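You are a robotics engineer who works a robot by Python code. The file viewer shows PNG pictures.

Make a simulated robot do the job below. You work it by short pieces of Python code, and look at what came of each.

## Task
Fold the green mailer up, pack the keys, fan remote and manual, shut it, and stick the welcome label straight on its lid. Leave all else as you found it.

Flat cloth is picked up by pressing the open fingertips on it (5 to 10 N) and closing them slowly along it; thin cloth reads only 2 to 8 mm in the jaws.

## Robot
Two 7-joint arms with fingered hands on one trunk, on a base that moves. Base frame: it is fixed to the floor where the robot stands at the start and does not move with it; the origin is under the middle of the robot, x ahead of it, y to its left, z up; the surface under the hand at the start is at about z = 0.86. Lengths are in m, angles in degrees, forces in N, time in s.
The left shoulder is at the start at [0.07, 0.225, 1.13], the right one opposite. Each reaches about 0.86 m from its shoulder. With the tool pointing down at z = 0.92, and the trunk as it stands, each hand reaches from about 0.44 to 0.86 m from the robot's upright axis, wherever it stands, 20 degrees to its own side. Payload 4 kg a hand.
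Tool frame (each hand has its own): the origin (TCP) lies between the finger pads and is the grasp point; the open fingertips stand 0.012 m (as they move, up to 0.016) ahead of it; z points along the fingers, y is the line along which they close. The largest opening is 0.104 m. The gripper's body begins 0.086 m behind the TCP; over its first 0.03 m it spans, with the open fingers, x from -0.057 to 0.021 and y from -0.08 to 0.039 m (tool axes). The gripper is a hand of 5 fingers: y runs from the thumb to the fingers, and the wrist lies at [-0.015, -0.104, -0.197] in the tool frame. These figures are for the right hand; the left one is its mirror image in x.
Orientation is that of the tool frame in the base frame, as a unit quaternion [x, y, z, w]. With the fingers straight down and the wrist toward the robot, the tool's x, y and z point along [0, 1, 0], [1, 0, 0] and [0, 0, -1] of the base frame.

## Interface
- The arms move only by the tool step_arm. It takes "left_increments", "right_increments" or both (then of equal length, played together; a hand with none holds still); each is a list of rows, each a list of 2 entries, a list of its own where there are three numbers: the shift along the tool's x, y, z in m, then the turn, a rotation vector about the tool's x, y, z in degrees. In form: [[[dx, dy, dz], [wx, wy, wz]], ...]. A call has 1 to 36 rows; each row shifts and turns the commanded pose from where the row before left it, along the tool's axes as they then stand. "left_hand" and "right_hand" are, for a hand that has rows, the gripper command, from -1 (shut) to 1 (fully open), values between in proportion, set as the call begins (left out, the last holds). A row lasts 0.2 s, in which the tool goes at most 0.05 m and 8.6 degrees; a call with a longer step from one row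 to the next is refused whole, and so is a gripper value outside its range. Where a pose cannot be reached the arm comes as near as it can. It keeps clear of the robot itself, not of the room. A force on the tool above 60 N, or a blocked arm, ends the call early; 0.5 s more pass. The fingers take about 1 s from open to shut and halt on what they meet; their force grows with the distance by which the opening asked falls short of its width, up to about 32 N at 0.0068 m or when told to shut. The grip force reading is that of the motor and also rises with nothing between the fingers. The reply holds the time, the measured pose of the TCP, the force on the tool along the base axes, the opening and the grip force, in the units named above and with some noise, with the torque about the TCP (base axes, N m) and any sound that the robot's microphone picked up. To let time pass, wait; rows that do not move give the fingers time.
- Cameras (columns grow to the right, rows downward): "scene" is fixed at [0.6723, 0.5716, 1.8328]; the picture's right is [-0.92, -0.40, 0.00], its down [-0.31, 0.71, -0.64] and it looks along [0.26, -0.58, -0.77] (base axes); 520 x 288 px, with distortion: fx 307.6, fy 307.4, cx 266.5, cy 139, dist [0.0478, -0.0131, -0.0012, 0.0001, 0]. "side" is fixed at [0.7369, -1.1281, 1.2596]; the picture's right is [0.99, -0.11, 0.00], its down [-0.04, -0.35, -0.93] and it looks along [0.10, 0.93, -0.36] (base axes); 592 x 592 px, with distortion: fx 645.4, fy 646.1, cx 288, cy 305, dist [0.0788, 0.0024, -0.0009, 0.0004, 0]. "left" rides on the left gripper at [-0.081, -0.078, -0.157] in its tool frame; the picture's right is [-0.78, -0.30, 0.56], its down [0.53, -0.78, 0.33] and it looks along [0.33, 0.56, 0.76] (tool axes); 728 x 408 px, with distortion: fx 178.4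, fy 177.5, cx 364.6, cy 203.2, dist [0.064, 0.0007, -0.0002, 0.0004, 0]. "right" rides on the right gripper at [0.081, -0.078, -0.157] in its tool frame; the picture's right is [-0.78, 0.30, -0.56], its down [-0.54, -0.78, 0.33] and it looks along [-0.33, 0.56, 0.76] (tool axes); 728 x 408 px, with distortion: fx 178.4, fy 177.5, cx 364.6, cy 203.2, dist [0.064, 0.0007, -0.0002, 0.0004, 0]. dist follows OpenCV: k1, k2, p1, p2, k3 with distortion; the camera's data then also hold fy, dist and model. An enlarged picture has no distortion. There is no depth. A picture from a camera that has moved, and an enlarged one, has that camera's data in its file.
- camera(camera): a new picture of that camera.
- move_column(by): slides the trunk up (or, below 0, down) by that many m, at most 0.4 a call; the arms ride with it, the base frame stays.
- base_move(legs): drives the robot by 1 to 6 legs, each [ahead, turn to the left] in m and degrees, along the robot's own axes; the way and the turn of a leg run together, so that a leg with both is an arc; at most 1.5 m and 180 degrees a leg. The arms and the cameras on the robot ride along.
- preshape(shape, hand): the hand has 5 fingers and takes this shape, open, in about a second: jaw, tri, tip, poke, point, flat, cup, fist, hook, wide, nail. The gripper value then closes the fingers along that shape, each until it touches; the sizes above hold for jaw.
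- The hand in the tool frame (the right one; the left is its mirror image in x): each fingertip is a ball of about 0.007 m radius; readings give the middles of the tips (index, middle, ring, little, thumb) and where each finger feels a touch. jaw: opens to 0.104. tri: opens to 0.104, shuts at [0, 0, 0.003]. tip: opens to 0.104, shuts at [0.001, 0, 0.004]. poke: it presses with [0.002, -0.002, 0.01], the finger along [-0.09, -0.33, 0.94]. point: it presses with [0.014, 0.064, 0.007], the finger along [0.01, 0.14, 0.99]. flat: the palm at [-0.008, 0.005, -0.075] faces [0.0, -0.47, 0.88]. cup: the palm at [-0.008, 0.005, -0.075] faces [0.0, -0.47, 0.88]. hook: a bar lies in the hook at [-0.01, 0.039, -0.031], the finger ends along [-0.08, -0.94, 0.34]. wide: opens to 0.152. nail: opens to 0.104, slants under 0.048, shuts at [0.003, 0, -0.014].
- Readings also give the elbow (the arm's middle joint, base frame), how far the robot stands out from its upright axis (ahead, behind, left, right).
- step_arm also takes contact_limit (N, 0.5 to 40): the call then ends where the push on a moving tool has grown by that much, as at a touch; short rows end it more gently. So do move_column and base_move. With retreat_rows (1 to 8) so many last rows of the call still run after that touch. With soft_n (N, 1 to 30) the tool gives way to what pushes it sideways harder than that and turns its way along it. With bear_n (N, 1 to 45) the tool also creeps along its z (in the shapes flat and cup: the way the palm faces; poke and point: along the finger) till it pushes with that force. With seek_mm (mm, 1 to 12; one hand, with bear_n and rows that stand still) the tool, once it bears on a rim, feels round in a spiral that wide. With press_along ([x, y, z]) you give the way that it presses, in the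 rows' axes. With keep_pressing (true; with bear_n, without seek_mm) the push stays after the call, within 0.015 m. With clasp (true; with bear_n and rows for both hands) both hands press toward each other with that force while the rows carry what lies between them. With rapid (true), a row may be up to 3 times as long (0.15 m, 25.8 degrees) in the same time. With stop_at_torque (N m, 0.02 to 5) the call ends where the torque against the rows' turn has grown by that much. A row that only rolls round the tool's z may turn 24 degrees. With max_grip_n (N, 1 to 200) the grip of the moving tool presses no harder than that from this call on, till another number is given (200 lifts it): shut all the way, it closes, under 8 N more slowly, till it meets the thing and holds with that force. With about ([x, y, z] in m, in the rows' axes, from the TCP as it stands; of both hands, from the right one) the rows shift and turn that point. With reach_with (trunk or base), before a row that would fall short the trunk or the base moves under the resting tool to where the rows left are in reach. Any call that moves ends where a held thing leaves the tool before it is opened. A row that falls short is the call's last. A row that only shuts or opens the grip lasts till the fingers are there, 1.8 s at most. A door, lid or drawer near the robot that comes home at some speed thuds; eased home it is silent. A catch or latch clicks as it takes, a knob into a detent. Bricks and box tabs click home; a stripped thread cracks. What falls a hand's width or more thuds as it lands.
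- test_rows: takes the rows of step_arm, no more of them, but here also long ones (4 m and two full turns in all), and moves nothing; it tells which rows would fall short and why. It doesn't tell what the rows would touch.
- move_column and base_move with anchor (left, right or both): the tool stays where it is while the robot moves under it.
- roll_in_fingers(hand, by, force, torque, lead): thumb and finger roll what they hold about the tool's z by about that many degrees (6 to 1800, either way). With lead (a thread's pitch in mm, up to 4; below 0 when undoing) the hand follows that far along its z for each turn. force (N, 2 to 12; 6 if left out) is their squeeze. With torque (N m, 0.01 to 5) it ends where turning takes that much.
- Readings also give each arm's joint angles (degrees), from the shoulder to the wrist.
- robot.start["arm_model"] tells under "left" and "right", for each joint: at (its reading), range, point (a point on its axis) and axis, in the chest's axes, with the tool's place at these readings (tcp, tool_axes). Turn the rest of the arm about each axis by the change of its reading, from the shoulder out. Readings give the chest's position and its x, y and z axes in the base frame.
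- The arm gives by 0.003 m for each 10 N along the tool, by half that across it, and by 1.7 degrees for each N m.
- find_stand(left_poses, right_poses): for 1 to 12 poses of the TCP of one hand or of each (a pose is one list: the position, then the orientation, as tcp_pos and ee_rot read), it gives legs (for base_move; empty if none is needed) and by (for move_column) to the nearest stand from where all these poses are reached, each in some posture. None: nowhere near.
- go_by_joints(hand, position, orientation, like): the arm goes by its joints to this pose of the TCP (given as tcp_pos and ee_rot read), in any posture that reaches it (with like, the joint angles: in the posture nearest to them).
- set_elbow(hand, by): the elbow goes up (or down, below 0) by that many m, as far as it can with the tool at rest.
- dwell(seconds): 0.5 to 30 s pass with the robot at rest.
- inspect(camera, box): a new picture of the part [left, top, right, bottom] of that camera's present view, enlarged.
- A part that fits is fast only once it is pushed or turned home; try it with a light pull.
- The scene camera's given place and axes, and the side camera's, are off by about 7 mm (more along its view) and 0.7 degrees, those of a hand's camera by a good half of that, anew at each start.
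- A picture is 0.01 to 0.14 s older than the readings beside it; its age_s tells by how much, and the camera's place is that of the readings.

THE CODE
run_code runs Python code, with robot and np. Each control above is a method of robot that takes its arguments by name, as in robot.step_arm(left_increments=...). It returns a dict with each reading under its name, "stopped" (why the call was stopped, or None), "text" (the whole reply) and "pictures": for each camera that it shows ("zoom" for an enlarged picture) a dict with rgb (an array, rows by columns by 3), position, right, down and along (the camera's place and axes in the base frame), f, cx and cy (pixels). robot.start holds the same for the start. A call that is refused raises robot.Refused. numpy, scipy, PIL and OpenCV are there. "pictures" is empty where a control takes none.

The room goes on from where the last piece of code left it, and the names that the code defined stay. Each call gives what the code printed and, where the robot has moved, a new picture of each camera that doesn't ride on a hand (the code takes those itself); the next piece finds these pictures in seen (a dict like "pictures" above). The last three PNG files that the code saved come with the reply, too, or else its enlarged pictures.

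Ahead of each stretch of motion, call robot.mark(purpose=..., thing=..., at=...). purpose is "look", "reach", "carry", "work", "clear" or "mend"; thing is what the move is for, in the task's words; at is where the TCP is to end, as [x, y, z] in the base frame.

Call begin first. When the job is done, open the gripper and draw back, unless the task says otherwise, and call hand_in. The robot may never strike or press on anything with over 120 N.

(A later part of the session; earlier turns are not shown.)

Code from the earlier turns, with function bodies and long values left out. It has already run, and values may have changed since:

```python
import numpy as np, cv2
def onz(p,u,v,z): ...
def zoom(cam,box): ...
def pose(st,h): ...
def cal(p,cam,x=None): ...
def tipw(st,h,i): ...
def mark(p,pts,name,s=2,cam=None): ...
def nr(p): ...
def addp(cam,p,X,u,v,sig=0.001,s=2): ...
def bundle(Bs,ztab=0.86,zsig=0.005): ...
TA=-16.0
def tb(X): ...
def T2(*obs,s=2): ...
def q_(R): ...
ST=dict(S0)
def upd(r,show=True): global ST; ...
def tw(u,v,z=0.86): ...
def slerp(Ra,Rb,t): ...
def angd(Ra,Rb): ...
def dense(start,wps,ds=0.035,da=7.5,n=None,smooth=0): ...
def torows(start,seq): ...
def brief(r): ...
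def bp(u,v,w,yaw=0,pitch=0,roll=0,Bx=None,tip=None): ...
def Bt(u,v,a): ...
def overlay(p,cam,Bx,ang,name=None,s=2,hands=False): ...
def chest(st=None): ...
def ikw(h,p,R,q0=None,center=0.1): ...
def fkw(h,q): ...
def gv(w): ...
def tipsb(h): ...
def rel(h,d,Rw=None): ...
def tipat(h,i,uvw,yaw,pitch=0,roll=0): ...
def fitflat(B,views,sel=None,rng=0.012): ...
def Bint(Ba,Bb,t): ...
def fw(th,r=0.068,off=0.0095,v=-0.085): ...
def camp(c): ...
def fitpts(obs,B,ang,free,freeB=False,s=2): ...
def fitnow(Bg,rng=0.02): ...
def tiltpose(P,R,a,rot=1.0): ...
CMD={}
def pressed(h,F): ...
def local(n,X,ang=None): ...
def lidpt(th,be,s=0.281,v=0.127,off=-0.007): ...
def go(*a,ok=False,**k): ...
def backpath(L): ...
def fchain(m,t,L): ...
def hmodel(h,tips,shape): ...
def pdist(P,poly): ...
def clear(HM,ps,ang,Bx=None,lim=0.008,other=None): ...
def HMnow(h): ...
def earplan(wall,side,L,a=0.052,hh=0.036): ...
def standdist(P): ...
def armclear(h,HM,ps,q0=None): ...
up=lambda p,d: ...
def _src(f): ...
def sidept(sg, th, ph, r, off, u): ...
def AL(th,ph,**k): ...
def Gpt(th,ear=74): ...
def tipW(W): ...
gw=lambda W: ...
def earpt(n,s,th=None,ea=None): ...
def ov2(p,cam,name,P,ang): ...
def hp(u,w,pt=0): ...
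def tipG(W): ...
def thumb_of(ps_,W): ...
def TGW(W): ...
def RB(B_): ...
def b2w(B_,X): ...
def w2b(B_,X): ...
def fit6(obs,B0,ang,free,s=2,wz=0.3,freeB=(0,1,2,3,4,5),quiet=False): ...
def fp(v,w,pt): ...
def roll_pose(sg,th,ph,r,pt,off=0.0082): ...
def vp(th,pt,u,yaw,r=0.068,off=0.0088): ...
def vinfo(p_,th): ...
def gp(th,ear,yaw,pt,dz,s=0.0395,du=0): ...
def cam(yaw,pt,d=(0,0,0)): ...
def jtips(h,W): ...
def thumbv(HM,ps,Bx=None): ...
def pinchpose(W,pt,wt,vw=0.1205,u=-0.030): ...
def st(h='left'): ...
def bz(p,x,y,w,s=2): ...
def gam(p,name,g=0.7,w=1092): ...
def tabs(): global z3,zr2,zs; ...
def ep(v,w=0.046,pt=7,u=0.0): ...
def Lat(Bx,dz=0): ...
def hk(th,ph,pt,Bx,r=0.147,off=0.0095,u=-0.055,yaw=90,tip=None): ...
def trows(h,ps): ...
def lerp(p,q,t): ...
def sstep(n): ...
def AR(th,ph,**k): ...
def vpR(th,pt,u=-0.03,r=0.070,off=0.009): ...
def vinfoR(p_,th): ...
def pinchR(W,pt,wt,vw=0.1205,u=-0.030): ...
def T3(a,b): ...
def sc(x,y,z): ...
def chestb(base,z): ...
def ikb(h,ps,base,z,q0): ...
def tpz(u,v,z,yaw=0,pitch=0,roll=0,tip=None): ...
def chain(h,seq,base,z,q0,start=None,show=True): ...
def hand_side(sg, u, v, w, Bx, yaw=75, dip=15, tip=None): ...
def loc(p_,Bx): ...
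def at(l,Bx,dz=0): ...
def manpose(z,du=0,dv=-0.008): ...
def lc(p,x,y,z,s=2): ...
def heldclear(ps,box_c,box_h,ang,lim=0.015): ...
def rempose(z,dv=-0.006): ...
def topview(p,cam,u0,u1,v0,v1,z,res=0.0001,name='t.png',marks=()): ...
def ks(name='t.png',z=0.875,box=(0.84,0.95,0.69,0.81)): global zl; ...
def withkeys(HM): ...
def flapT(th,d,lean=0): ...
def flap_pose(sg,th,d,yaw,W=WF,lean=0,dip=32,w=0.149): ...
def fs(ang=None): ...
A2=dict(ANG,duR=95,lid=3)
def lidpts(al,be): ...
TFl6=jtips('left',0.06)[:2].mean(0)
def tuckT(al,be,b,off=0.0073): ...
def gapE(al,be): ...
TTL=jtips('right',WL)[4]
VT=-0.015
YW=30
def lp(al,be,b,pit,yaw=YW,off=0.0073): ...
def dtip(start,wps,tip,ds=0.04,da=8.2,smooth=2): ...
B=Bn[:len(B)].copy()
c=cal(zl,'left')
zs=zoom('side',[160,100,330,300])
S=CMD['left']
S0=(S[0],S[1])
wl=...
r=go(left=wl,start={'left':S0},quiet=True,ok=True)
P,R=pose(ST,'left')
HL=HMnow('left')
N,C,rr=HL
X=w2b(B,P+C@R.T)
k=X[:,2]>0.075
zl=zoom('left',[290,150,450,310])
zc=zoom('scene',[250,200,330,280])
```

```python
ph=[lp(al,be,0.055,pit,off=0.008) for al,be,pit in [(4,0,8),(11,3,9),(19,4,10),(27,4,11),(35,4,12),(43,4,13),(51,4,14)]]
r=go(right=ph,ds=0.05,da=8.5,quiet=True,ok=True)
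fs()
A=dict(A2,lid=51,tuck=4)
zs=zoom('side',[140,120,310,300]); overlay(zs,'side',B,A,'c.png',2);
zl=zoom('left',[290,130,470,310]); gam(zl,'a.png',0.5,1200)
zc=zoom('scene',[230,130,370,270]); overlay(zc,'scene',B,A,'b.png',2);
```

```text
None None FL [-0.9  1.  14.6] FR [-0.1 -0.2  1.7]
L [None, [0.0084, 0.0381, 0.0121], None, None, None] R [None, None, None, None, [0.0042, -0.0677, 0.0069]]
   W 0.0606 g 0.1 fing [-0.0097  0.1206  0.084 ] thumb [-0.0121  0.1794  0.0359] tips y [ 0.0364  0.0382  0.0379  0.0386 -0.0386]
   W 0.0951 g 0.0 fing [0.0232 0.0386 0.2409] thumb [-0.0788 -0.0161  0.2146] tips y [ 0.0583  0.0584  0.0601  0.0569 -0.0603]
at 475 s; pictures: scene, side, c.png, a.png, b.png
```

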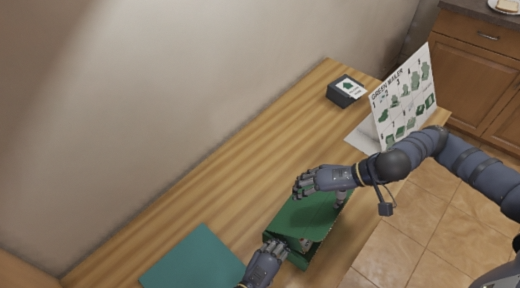

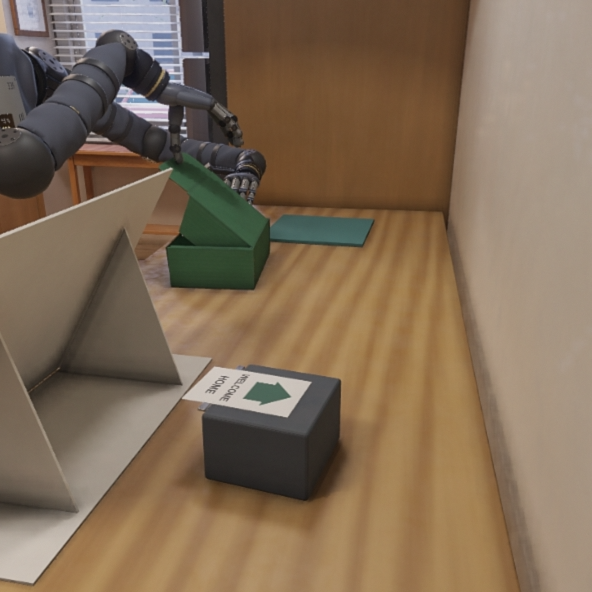

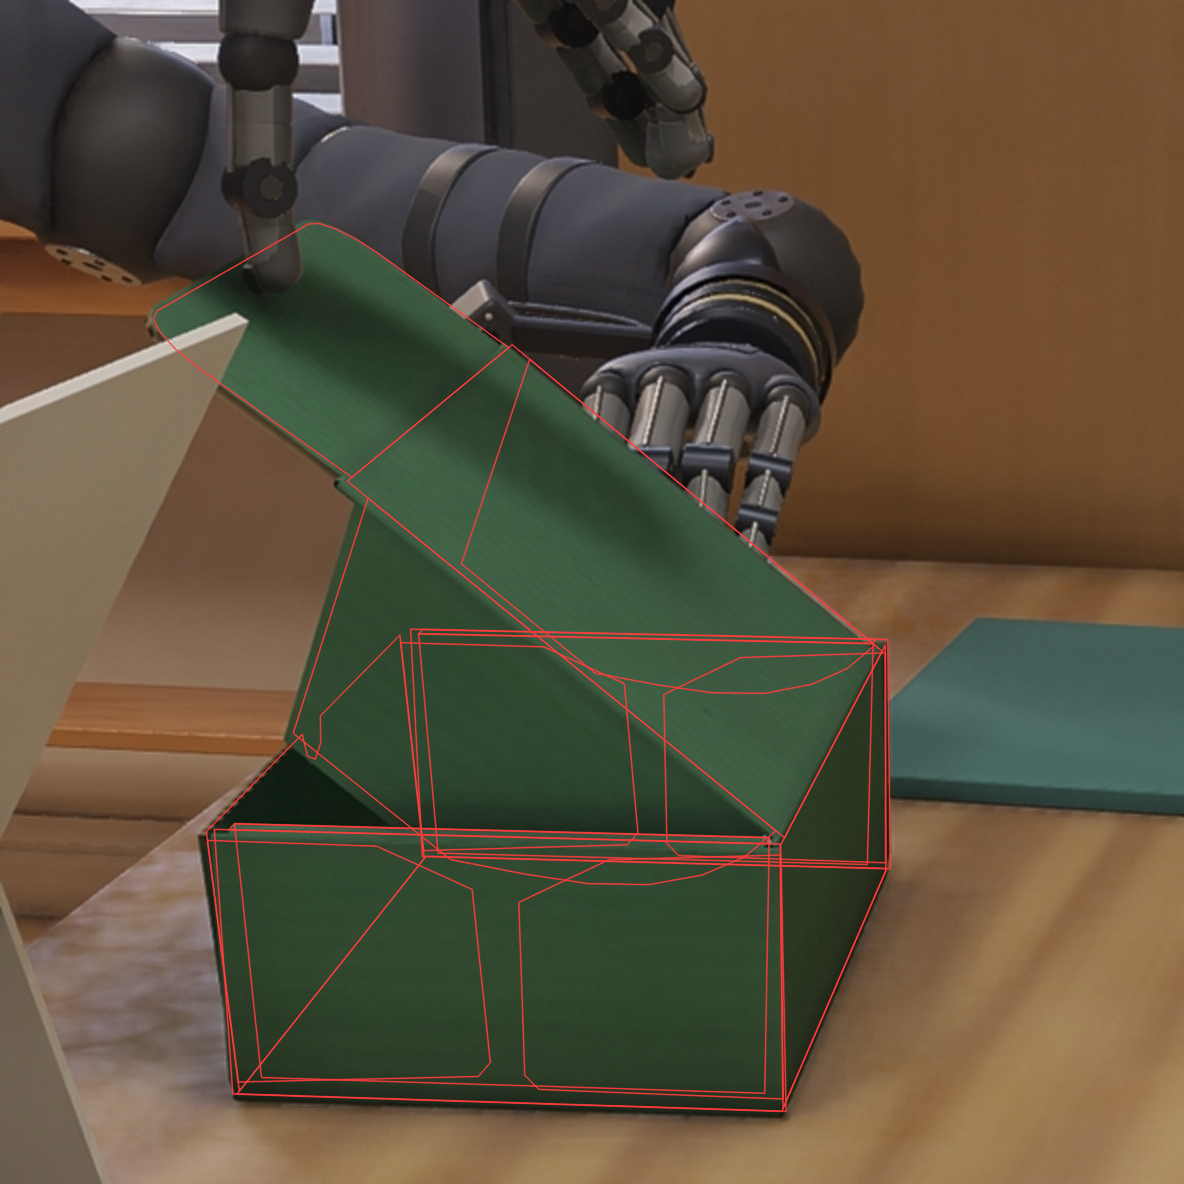

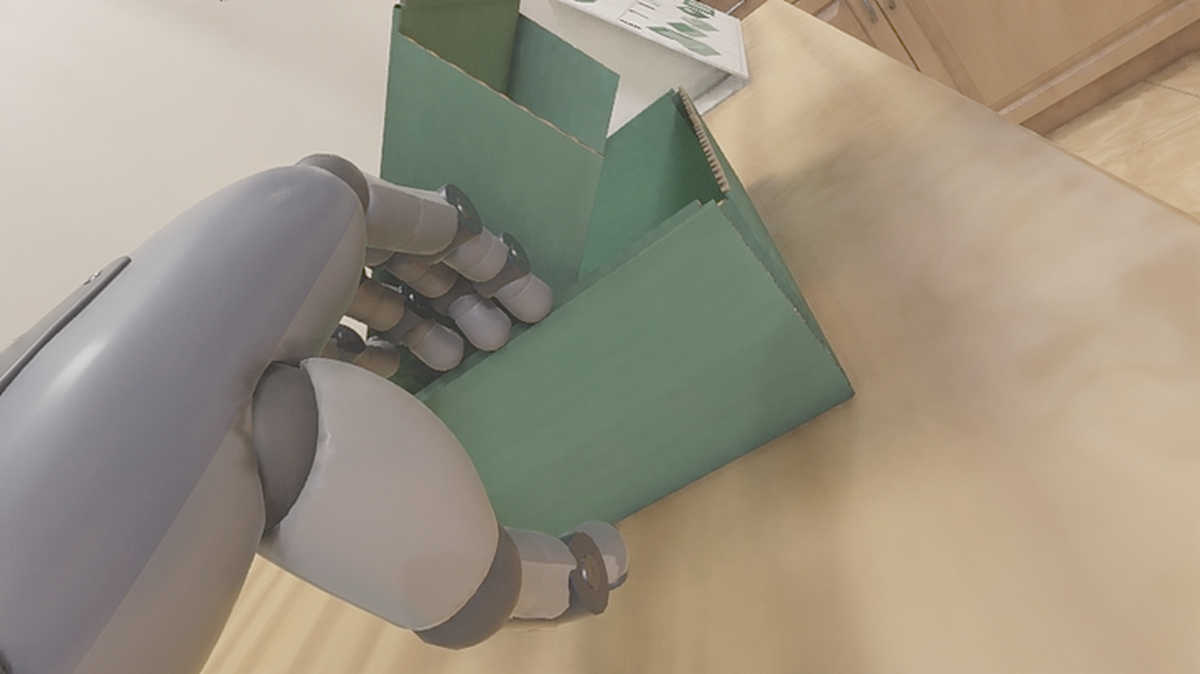

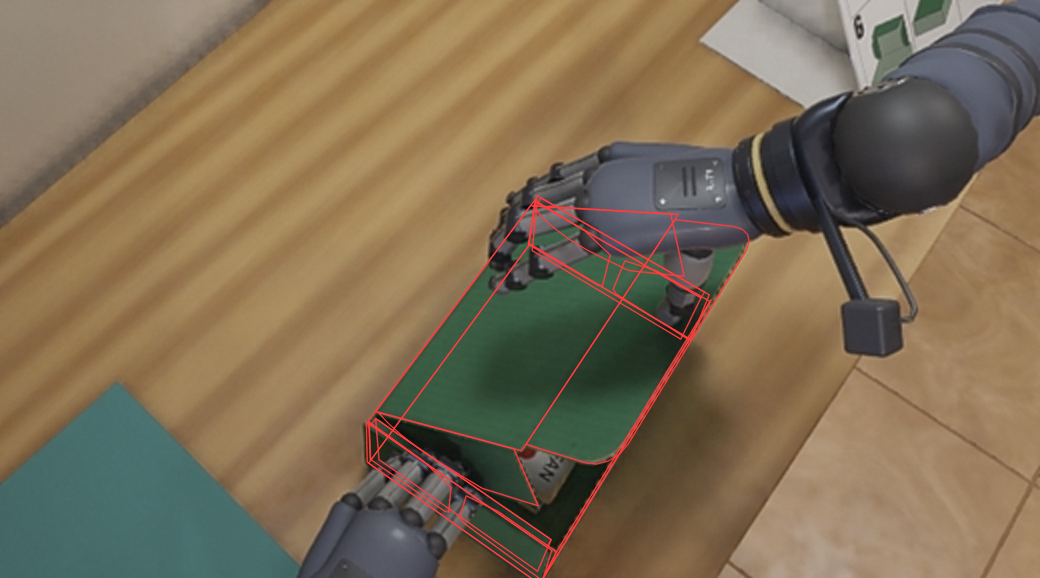

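```python
ph=[lp(al,be,0.055,pit,off=0.0078) for al,be,pit in [(60,4,16),(69,4,18),(78,4,20),(85,4,21),(89,8,22),(88.7,20,23),(87.9,32,24),(86.5,44,25),(84.5,56,26)]]
r=go(right=ph,ds=0.05,da=8.5,quiet=True,ok=True)
fs(); print(ST['right_joint angles'],tb(np.array(ST['right_elbow'])))
A=dict(A2,lid=84.5,tuck=56)
zs=zoom('side',[130,170,280,300]); overlay(zs,'side',B,A,'c.png',2);
zl=zoom('left',[290,130,470,310]); overlay(zl,'left',B,A,'a.png',2);
zr=zoom('right',[260,150,460,350]); gam(zr,'b.png',0.6,1200)
```

```text
None None FL [ 0.2  0.1 15.7] FR [-1.9  0.2  6.3]
L [None, [0.0093, 0.0369, 0.0124], None, None, None] R [None, None, None, None, [-0.005, -0.0598, 0.0095]]
   W 0.0594 g 0.0 fing [-0.01    0.1189  0.0859] thumb [-0.0119  0.1777  0.0387] tips y [ 0.0364  0.0371  0.0379  0.0386 -0.0386]
   W 0.0916 g 0.1 fing [-0.0242  0.0387  0.1078] thumb [-0.1151 -0.0083  0.061 ] tips y [ 0.0583  0.0584  0.0601  0.0569 -0.0541]
[44.0, 39.6, -67.5, 130.6, 10.2, -61.1, 53.8] [ 0.4068 -0.0793  1.0151]
at 483 s; pictures: scene, side, c.png, a.png, b.png
```

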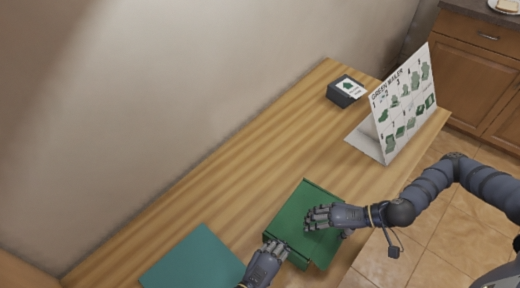

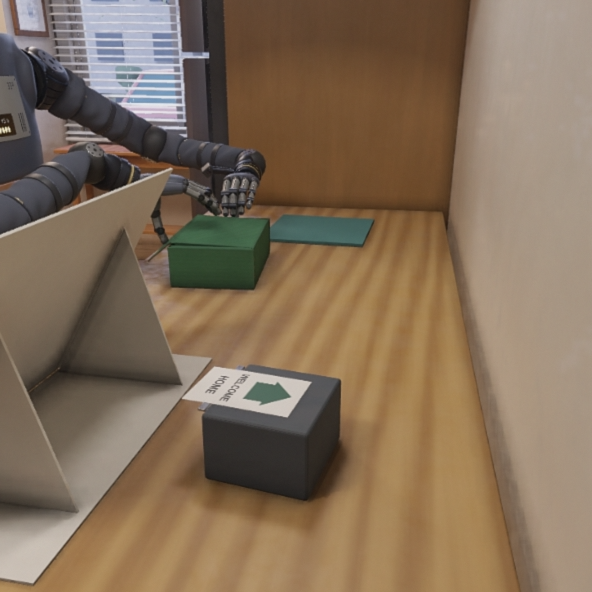

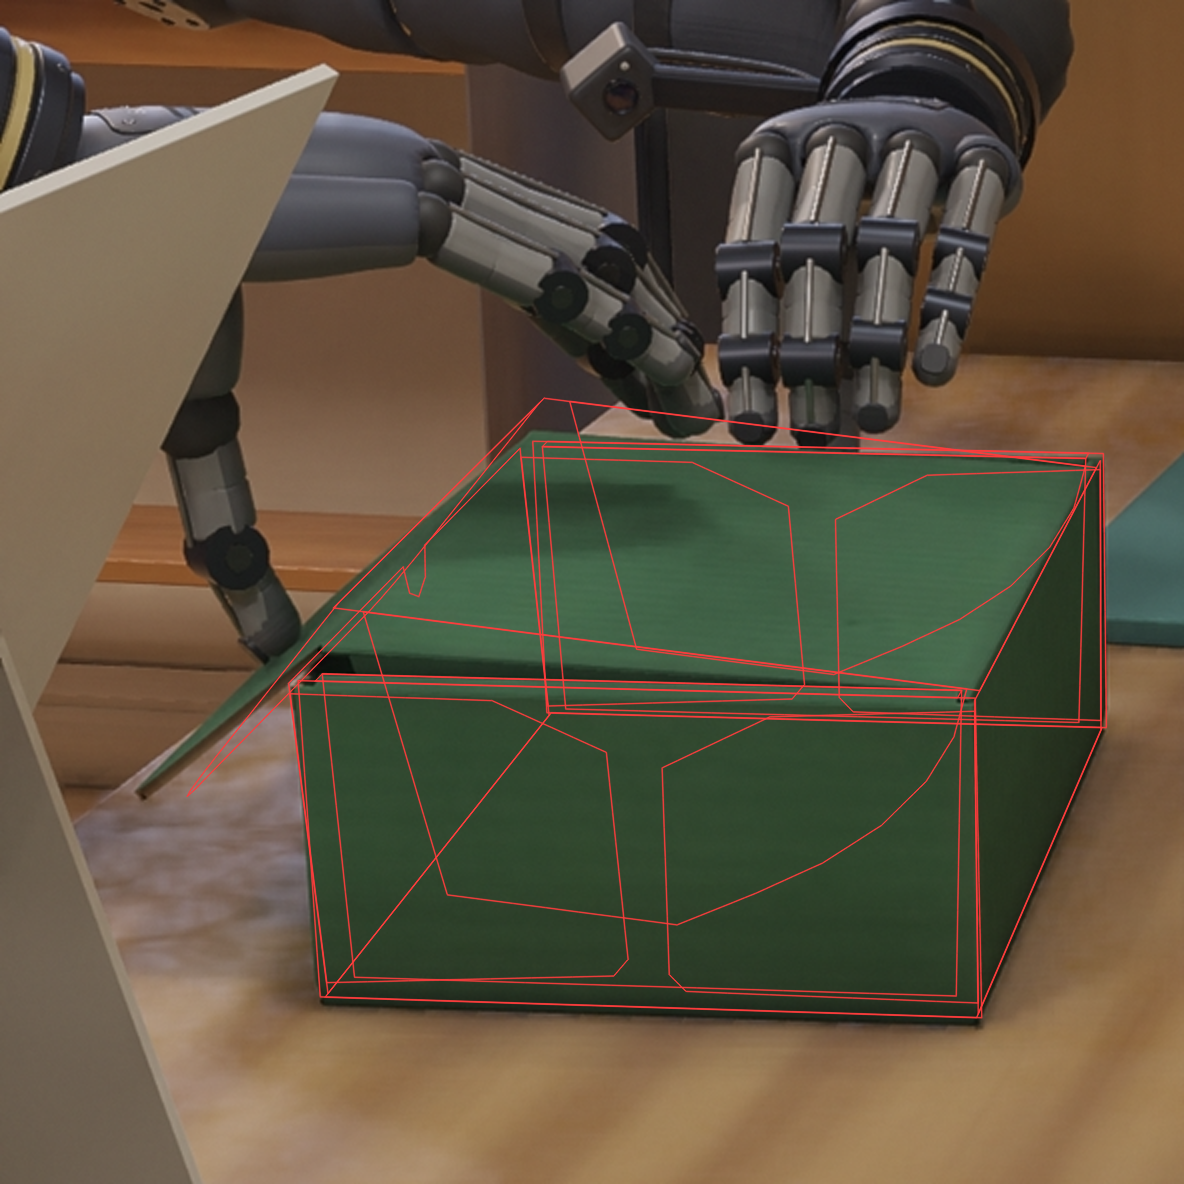

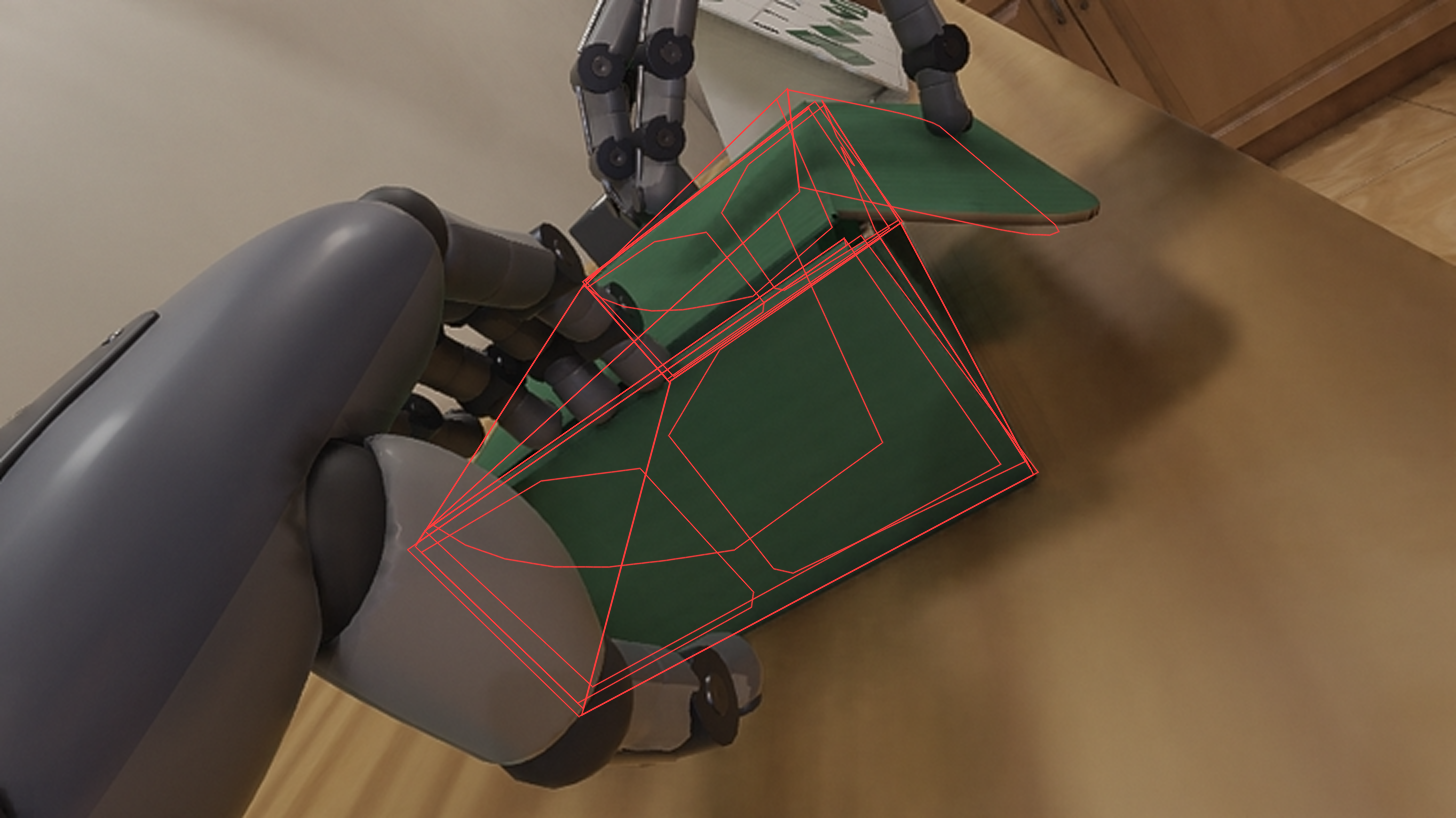

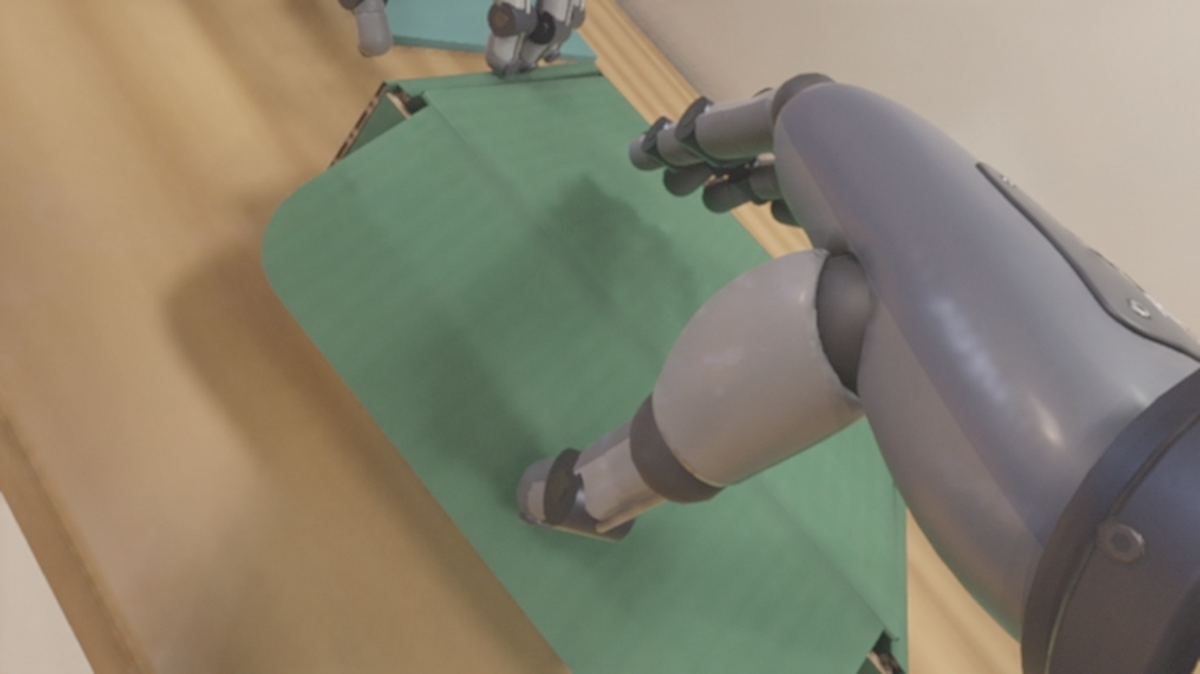

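```python
def tp(u,w,pit): return bp(u,VT,w,YW,pit,tip=TTL)
print(w2b(B,CMD['right'][0]+CMD['right'][1]@TTL))
ph=[tp(-0.107,0.057,26),tp(-0.101,0.060,26),tp(-0.096,0.067,26),tp(-0.092,0.076,25)]
r=go(right=ph,start={'right':CMD['right']},ds=0.05,da=8.5,quiet=True,ok=True)
fs()
def tuckview(al,be):
    global zs,zl
    A=dict(A2,lid=al,tuck=be)
    zs=zoom('side',[130,170,280,300]); overlay(zs,'side',B,A,'c.png',2)
    zl=zoom('left',[330,130,470,270]); overlay(zl,'left',B,A,'a.png',2)
tuckview(74,83)
```

```text
[-0.1142 -0.015   0.0562]
None None FL [-1.5  2.2 16. ] FR [-2.5  0.1  2. ]
L [None, [0.008, 0.0345, 0.0106], None, None, None] R [None, None, None, None, [-0.0074, -0.0607, 0.0075]]
   W 0.0583 g 0.1 fing [-0.0092  0.1209  0.0831] thumb [-0.0115  0.1786  0.0367] tips y [ 0.0364  0.0344  0.0379  0.0386 -0.0386]
   W 0.0937 g 0.1 fing [0.0001 0.0381 0.124 ] thumb [-0.0912 -0.0145  0.0765] tips y [ 0.0583  0.0584  0.0601  0.0569 -0.0572]
at 489 s; pictures: scene, side, c.png, a.png
```

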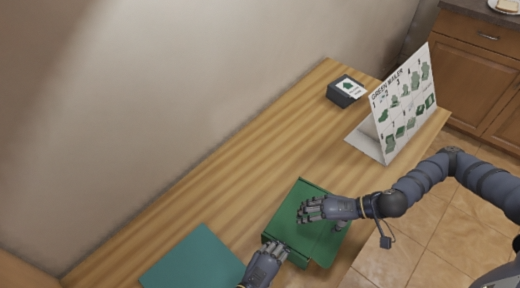

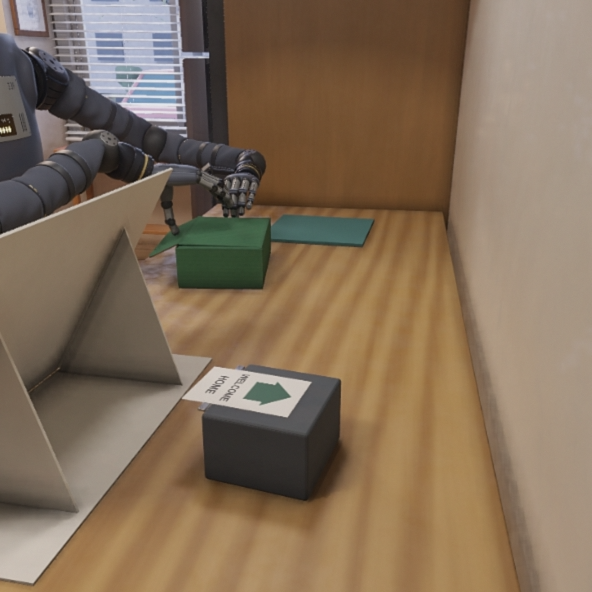

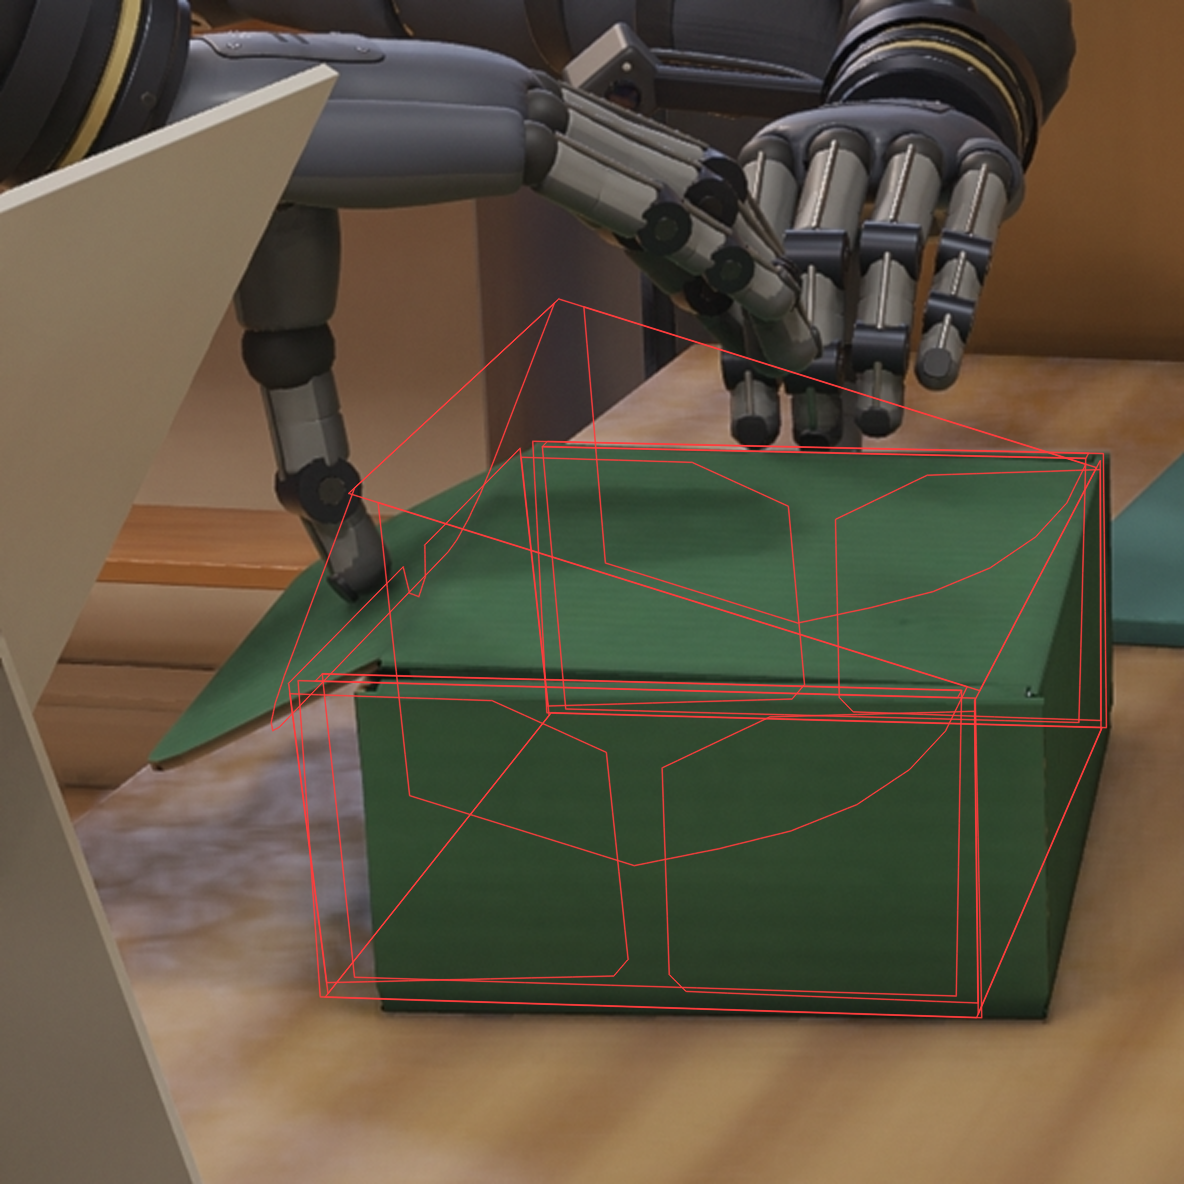

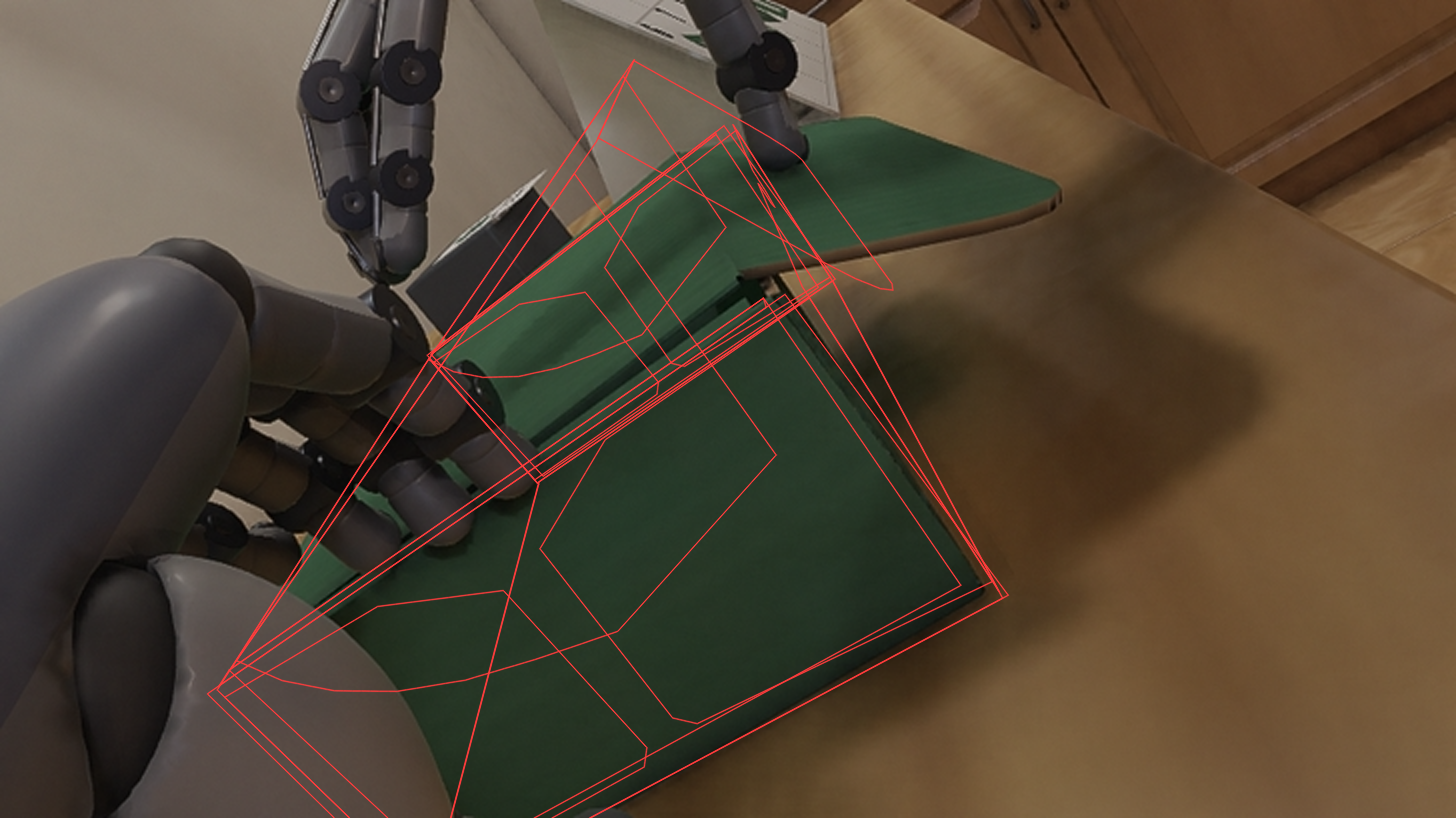

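```python
zc=zoom('scene',[230,150,370,290]); gam(zc,'b.png',0.7,1040); gam(zl,'a.png',0.55,1456); gam(zs,'c.png',0.7,1184)
print(tipsb('left').round(4)); P,R=pose(ST,'left'); print([w2b(B,P+R@np.array(t)).round(4) for t in r['left_touch'] if t]); print(w2b(B,CMD['left'][0]+CMD['left'][1]@TFl6))
```

```text
Traceback (most recent call last):
  File "code259", line 1, in <module>
    zc=zoom('scene',[230,150,370,290]); gam(zc,'b.png',0.7,1040); gam(zl,'a.png',0.55,1456); gam(zs,'c.png',0.7,1184)
  File "code6", line 4, in zoom
    return robot.inspect(camera=cam,box=[int(round(b)) for b in box])['pictures']['zoom']
           ~~~~~~~~~~~~~^^^^^^^^^^^^^^^^^^^^^^^^^^^^^^^^^^^^^^^^^^^^^
Refused: 290 is not a number from 0 to 288
at 489 s; pictures: none, as the robot has not moved
```

```python
zc=zoom('scene',[230,160,370,288]); gam(zc,'b.png',0.7,1040); gam(zl,'a.png',0.55,1456); gam(zs,'c.png',0.7,1184)
print(tipsb('left').round(4)); P,R=pose(ST,'left'); print([w2b(B,P+R@np.array(t)).round(4) for t in r['left_touch'] if t]); print(w2b(B,CMD['left'][0]+CMD['left'][1]@TFl6))
```

```text
[[-0.0178  0.1206  0.0842]
 [-0.0006  0.1212  0.0821]
 [ 0.0165  0.1214  0.0881]
 [ 0.0314  0.1285  0.0981]
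 [-0.0115  0.1786  0.0367]]
[array([-0.0037,  0.1172,  0.0773])]
[-0.008   0.1178  0.072 ]
at 491 s; pictures: b.png, a.png, c.png
```

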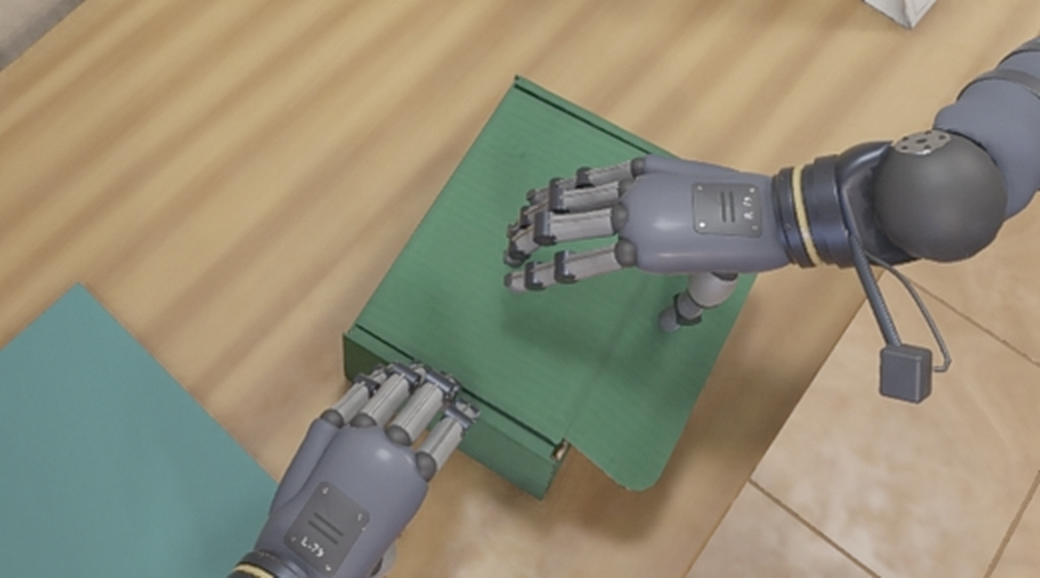

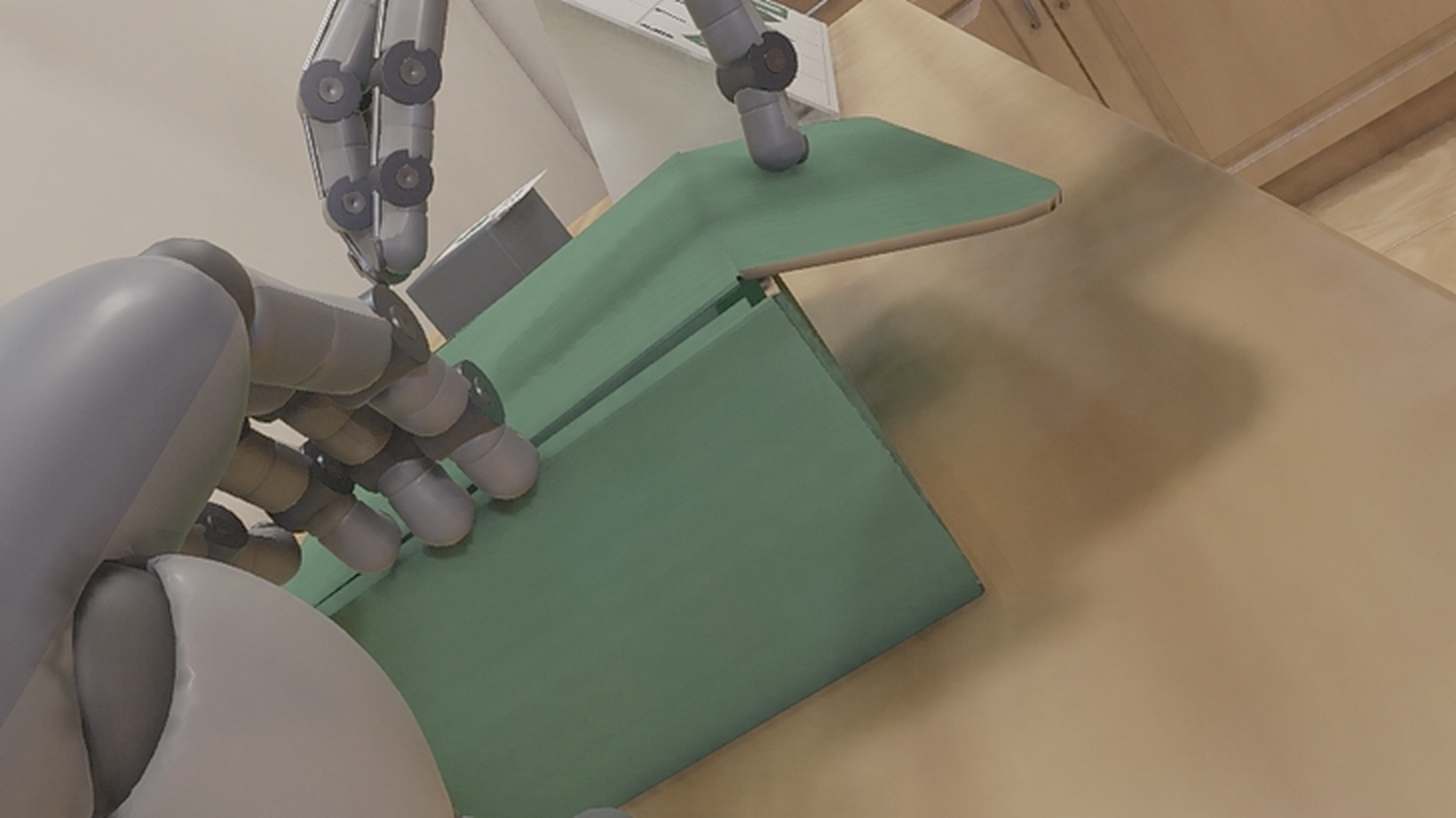

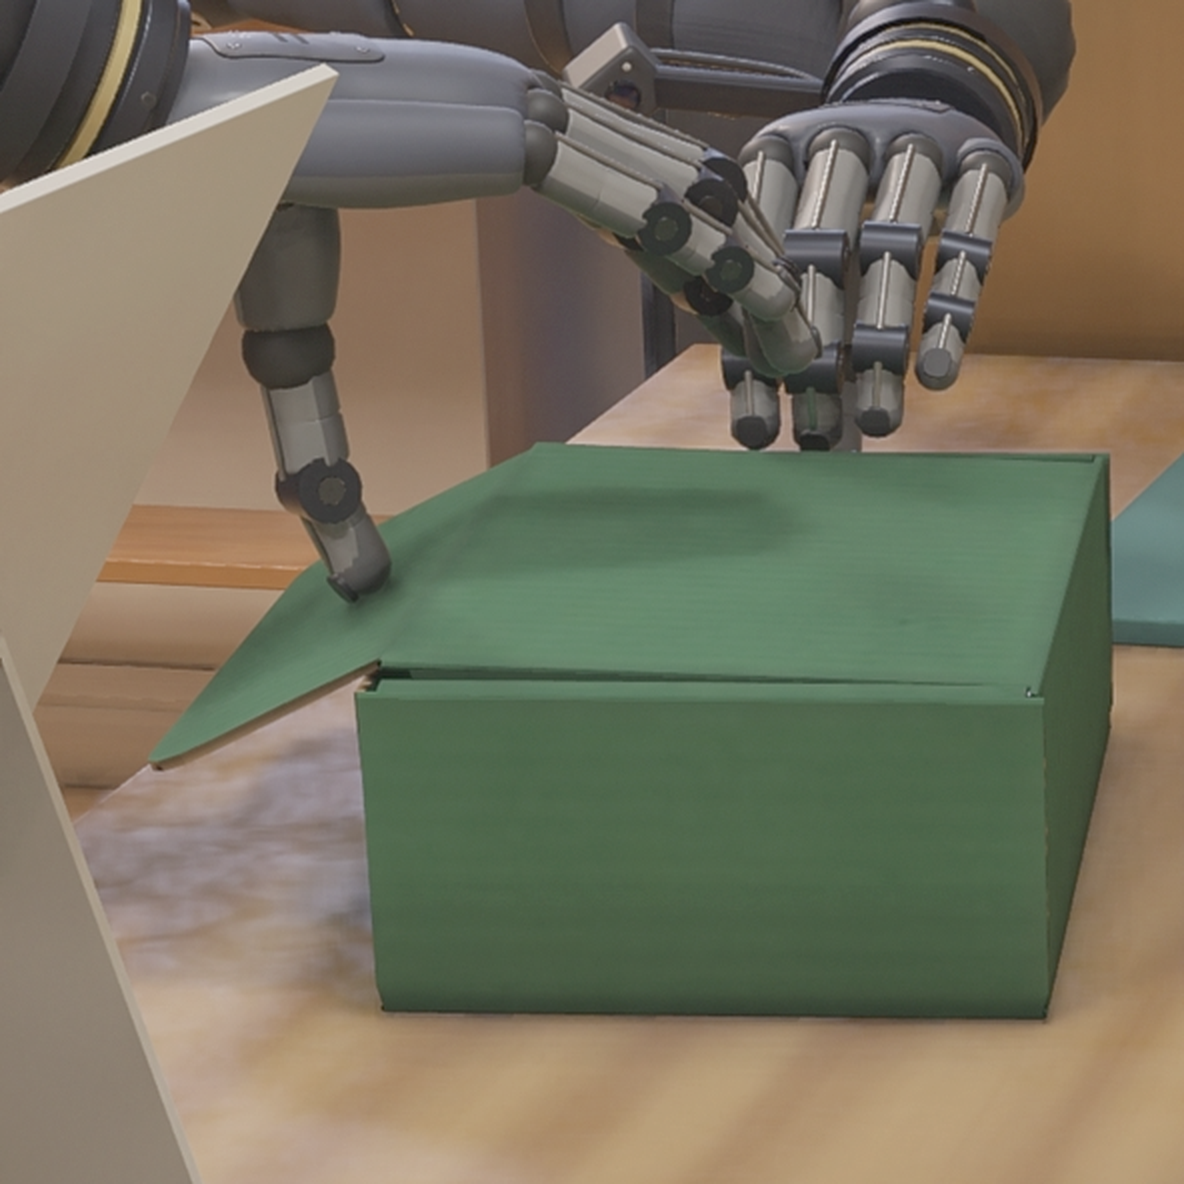

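```python
obs=[('side',zs,(383,1009),'floor',-0.0768,-0.119,0),('side',zs,(1046,1018),'floor',0.0768,-0.119,0),('side',zs,(1112,728),'floor',0.0768,0.119,0),
('side',zs,(358,692),'front',-0.152,-0.1165,0),('side',zs,(381,662),'lid',0.302,-0.1083,0),('side',zs,(152,762),'tuck',0.369,-0.092,0),('side',zs,(1108,456),'outL',0.078,0.1955,0),('side',zs,(1043,699),'outR',0.078,-0.1955,0),
('left',zl,(984,594),'floor',-0.078,0.119,0),('left',zl,(738,273),'lid',0.302,0.1083,0),('left',zl,(1060,190),'tuck',0.369,0.092,0),
('scene',zc,(517,76),'outR',0.078,-0.1955,0),('scene',zc,(344,335),'outL',0.078,0.1955,0),('scene',zc,(553,462),'outL',-0.078,0.1955,0),('scene',zc,(541,499),'floor',-0.078,0.119,0)]
a,Bn=fit6(obs,B,dict(A2,lid=89,tuck=25),['tuck','lid','front'],freeB=(0,1,3)); print(w2b(B,Bn[:3]),Bn[3]-B[3],Bn[3]-TA,tb(Bn[:3]))
B=Bn[:len(B)].copy(); A2['front']=a['front']
print(tipsb('left').round(4),tipsb('right')[4]); print([w2b(B,P+R@np.array(t)).round(4) for t in r['left_touch'] if t])
overlay(zs,'side',B,a,'c.png',2);
```

```text
{'tuck': 27.3, 'lid': 89.2, 'front': 89.9} [ 0.7539  0.1239  0.86   -8.5292  0.      0.    ] res mm [0.2 0.9 1.  0.9 2.2 0.9 2.4 1.1 2.6 2.1 1.2 4.  1.9 0.4 1.2 0. ]
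[0.0082 0.0007 0.    ] 3.2059871828351962 7.470797740398043 [0.6905 0.327  0.86  ]
[[-0.0192  0.1212  0.0842]
 [-0.002   0.1209  0.0821]
 [ 0.015   0.1201  0.0881]
 [ 0.0303  0.1264  0.0981]
 [-0.0097  0.1788  0.0367]] [-0.1001 -0.0095  0.0765]
[array([-0.0054,  0.117 ,  0.0773])]
at 491 s; pictures: c.png
```

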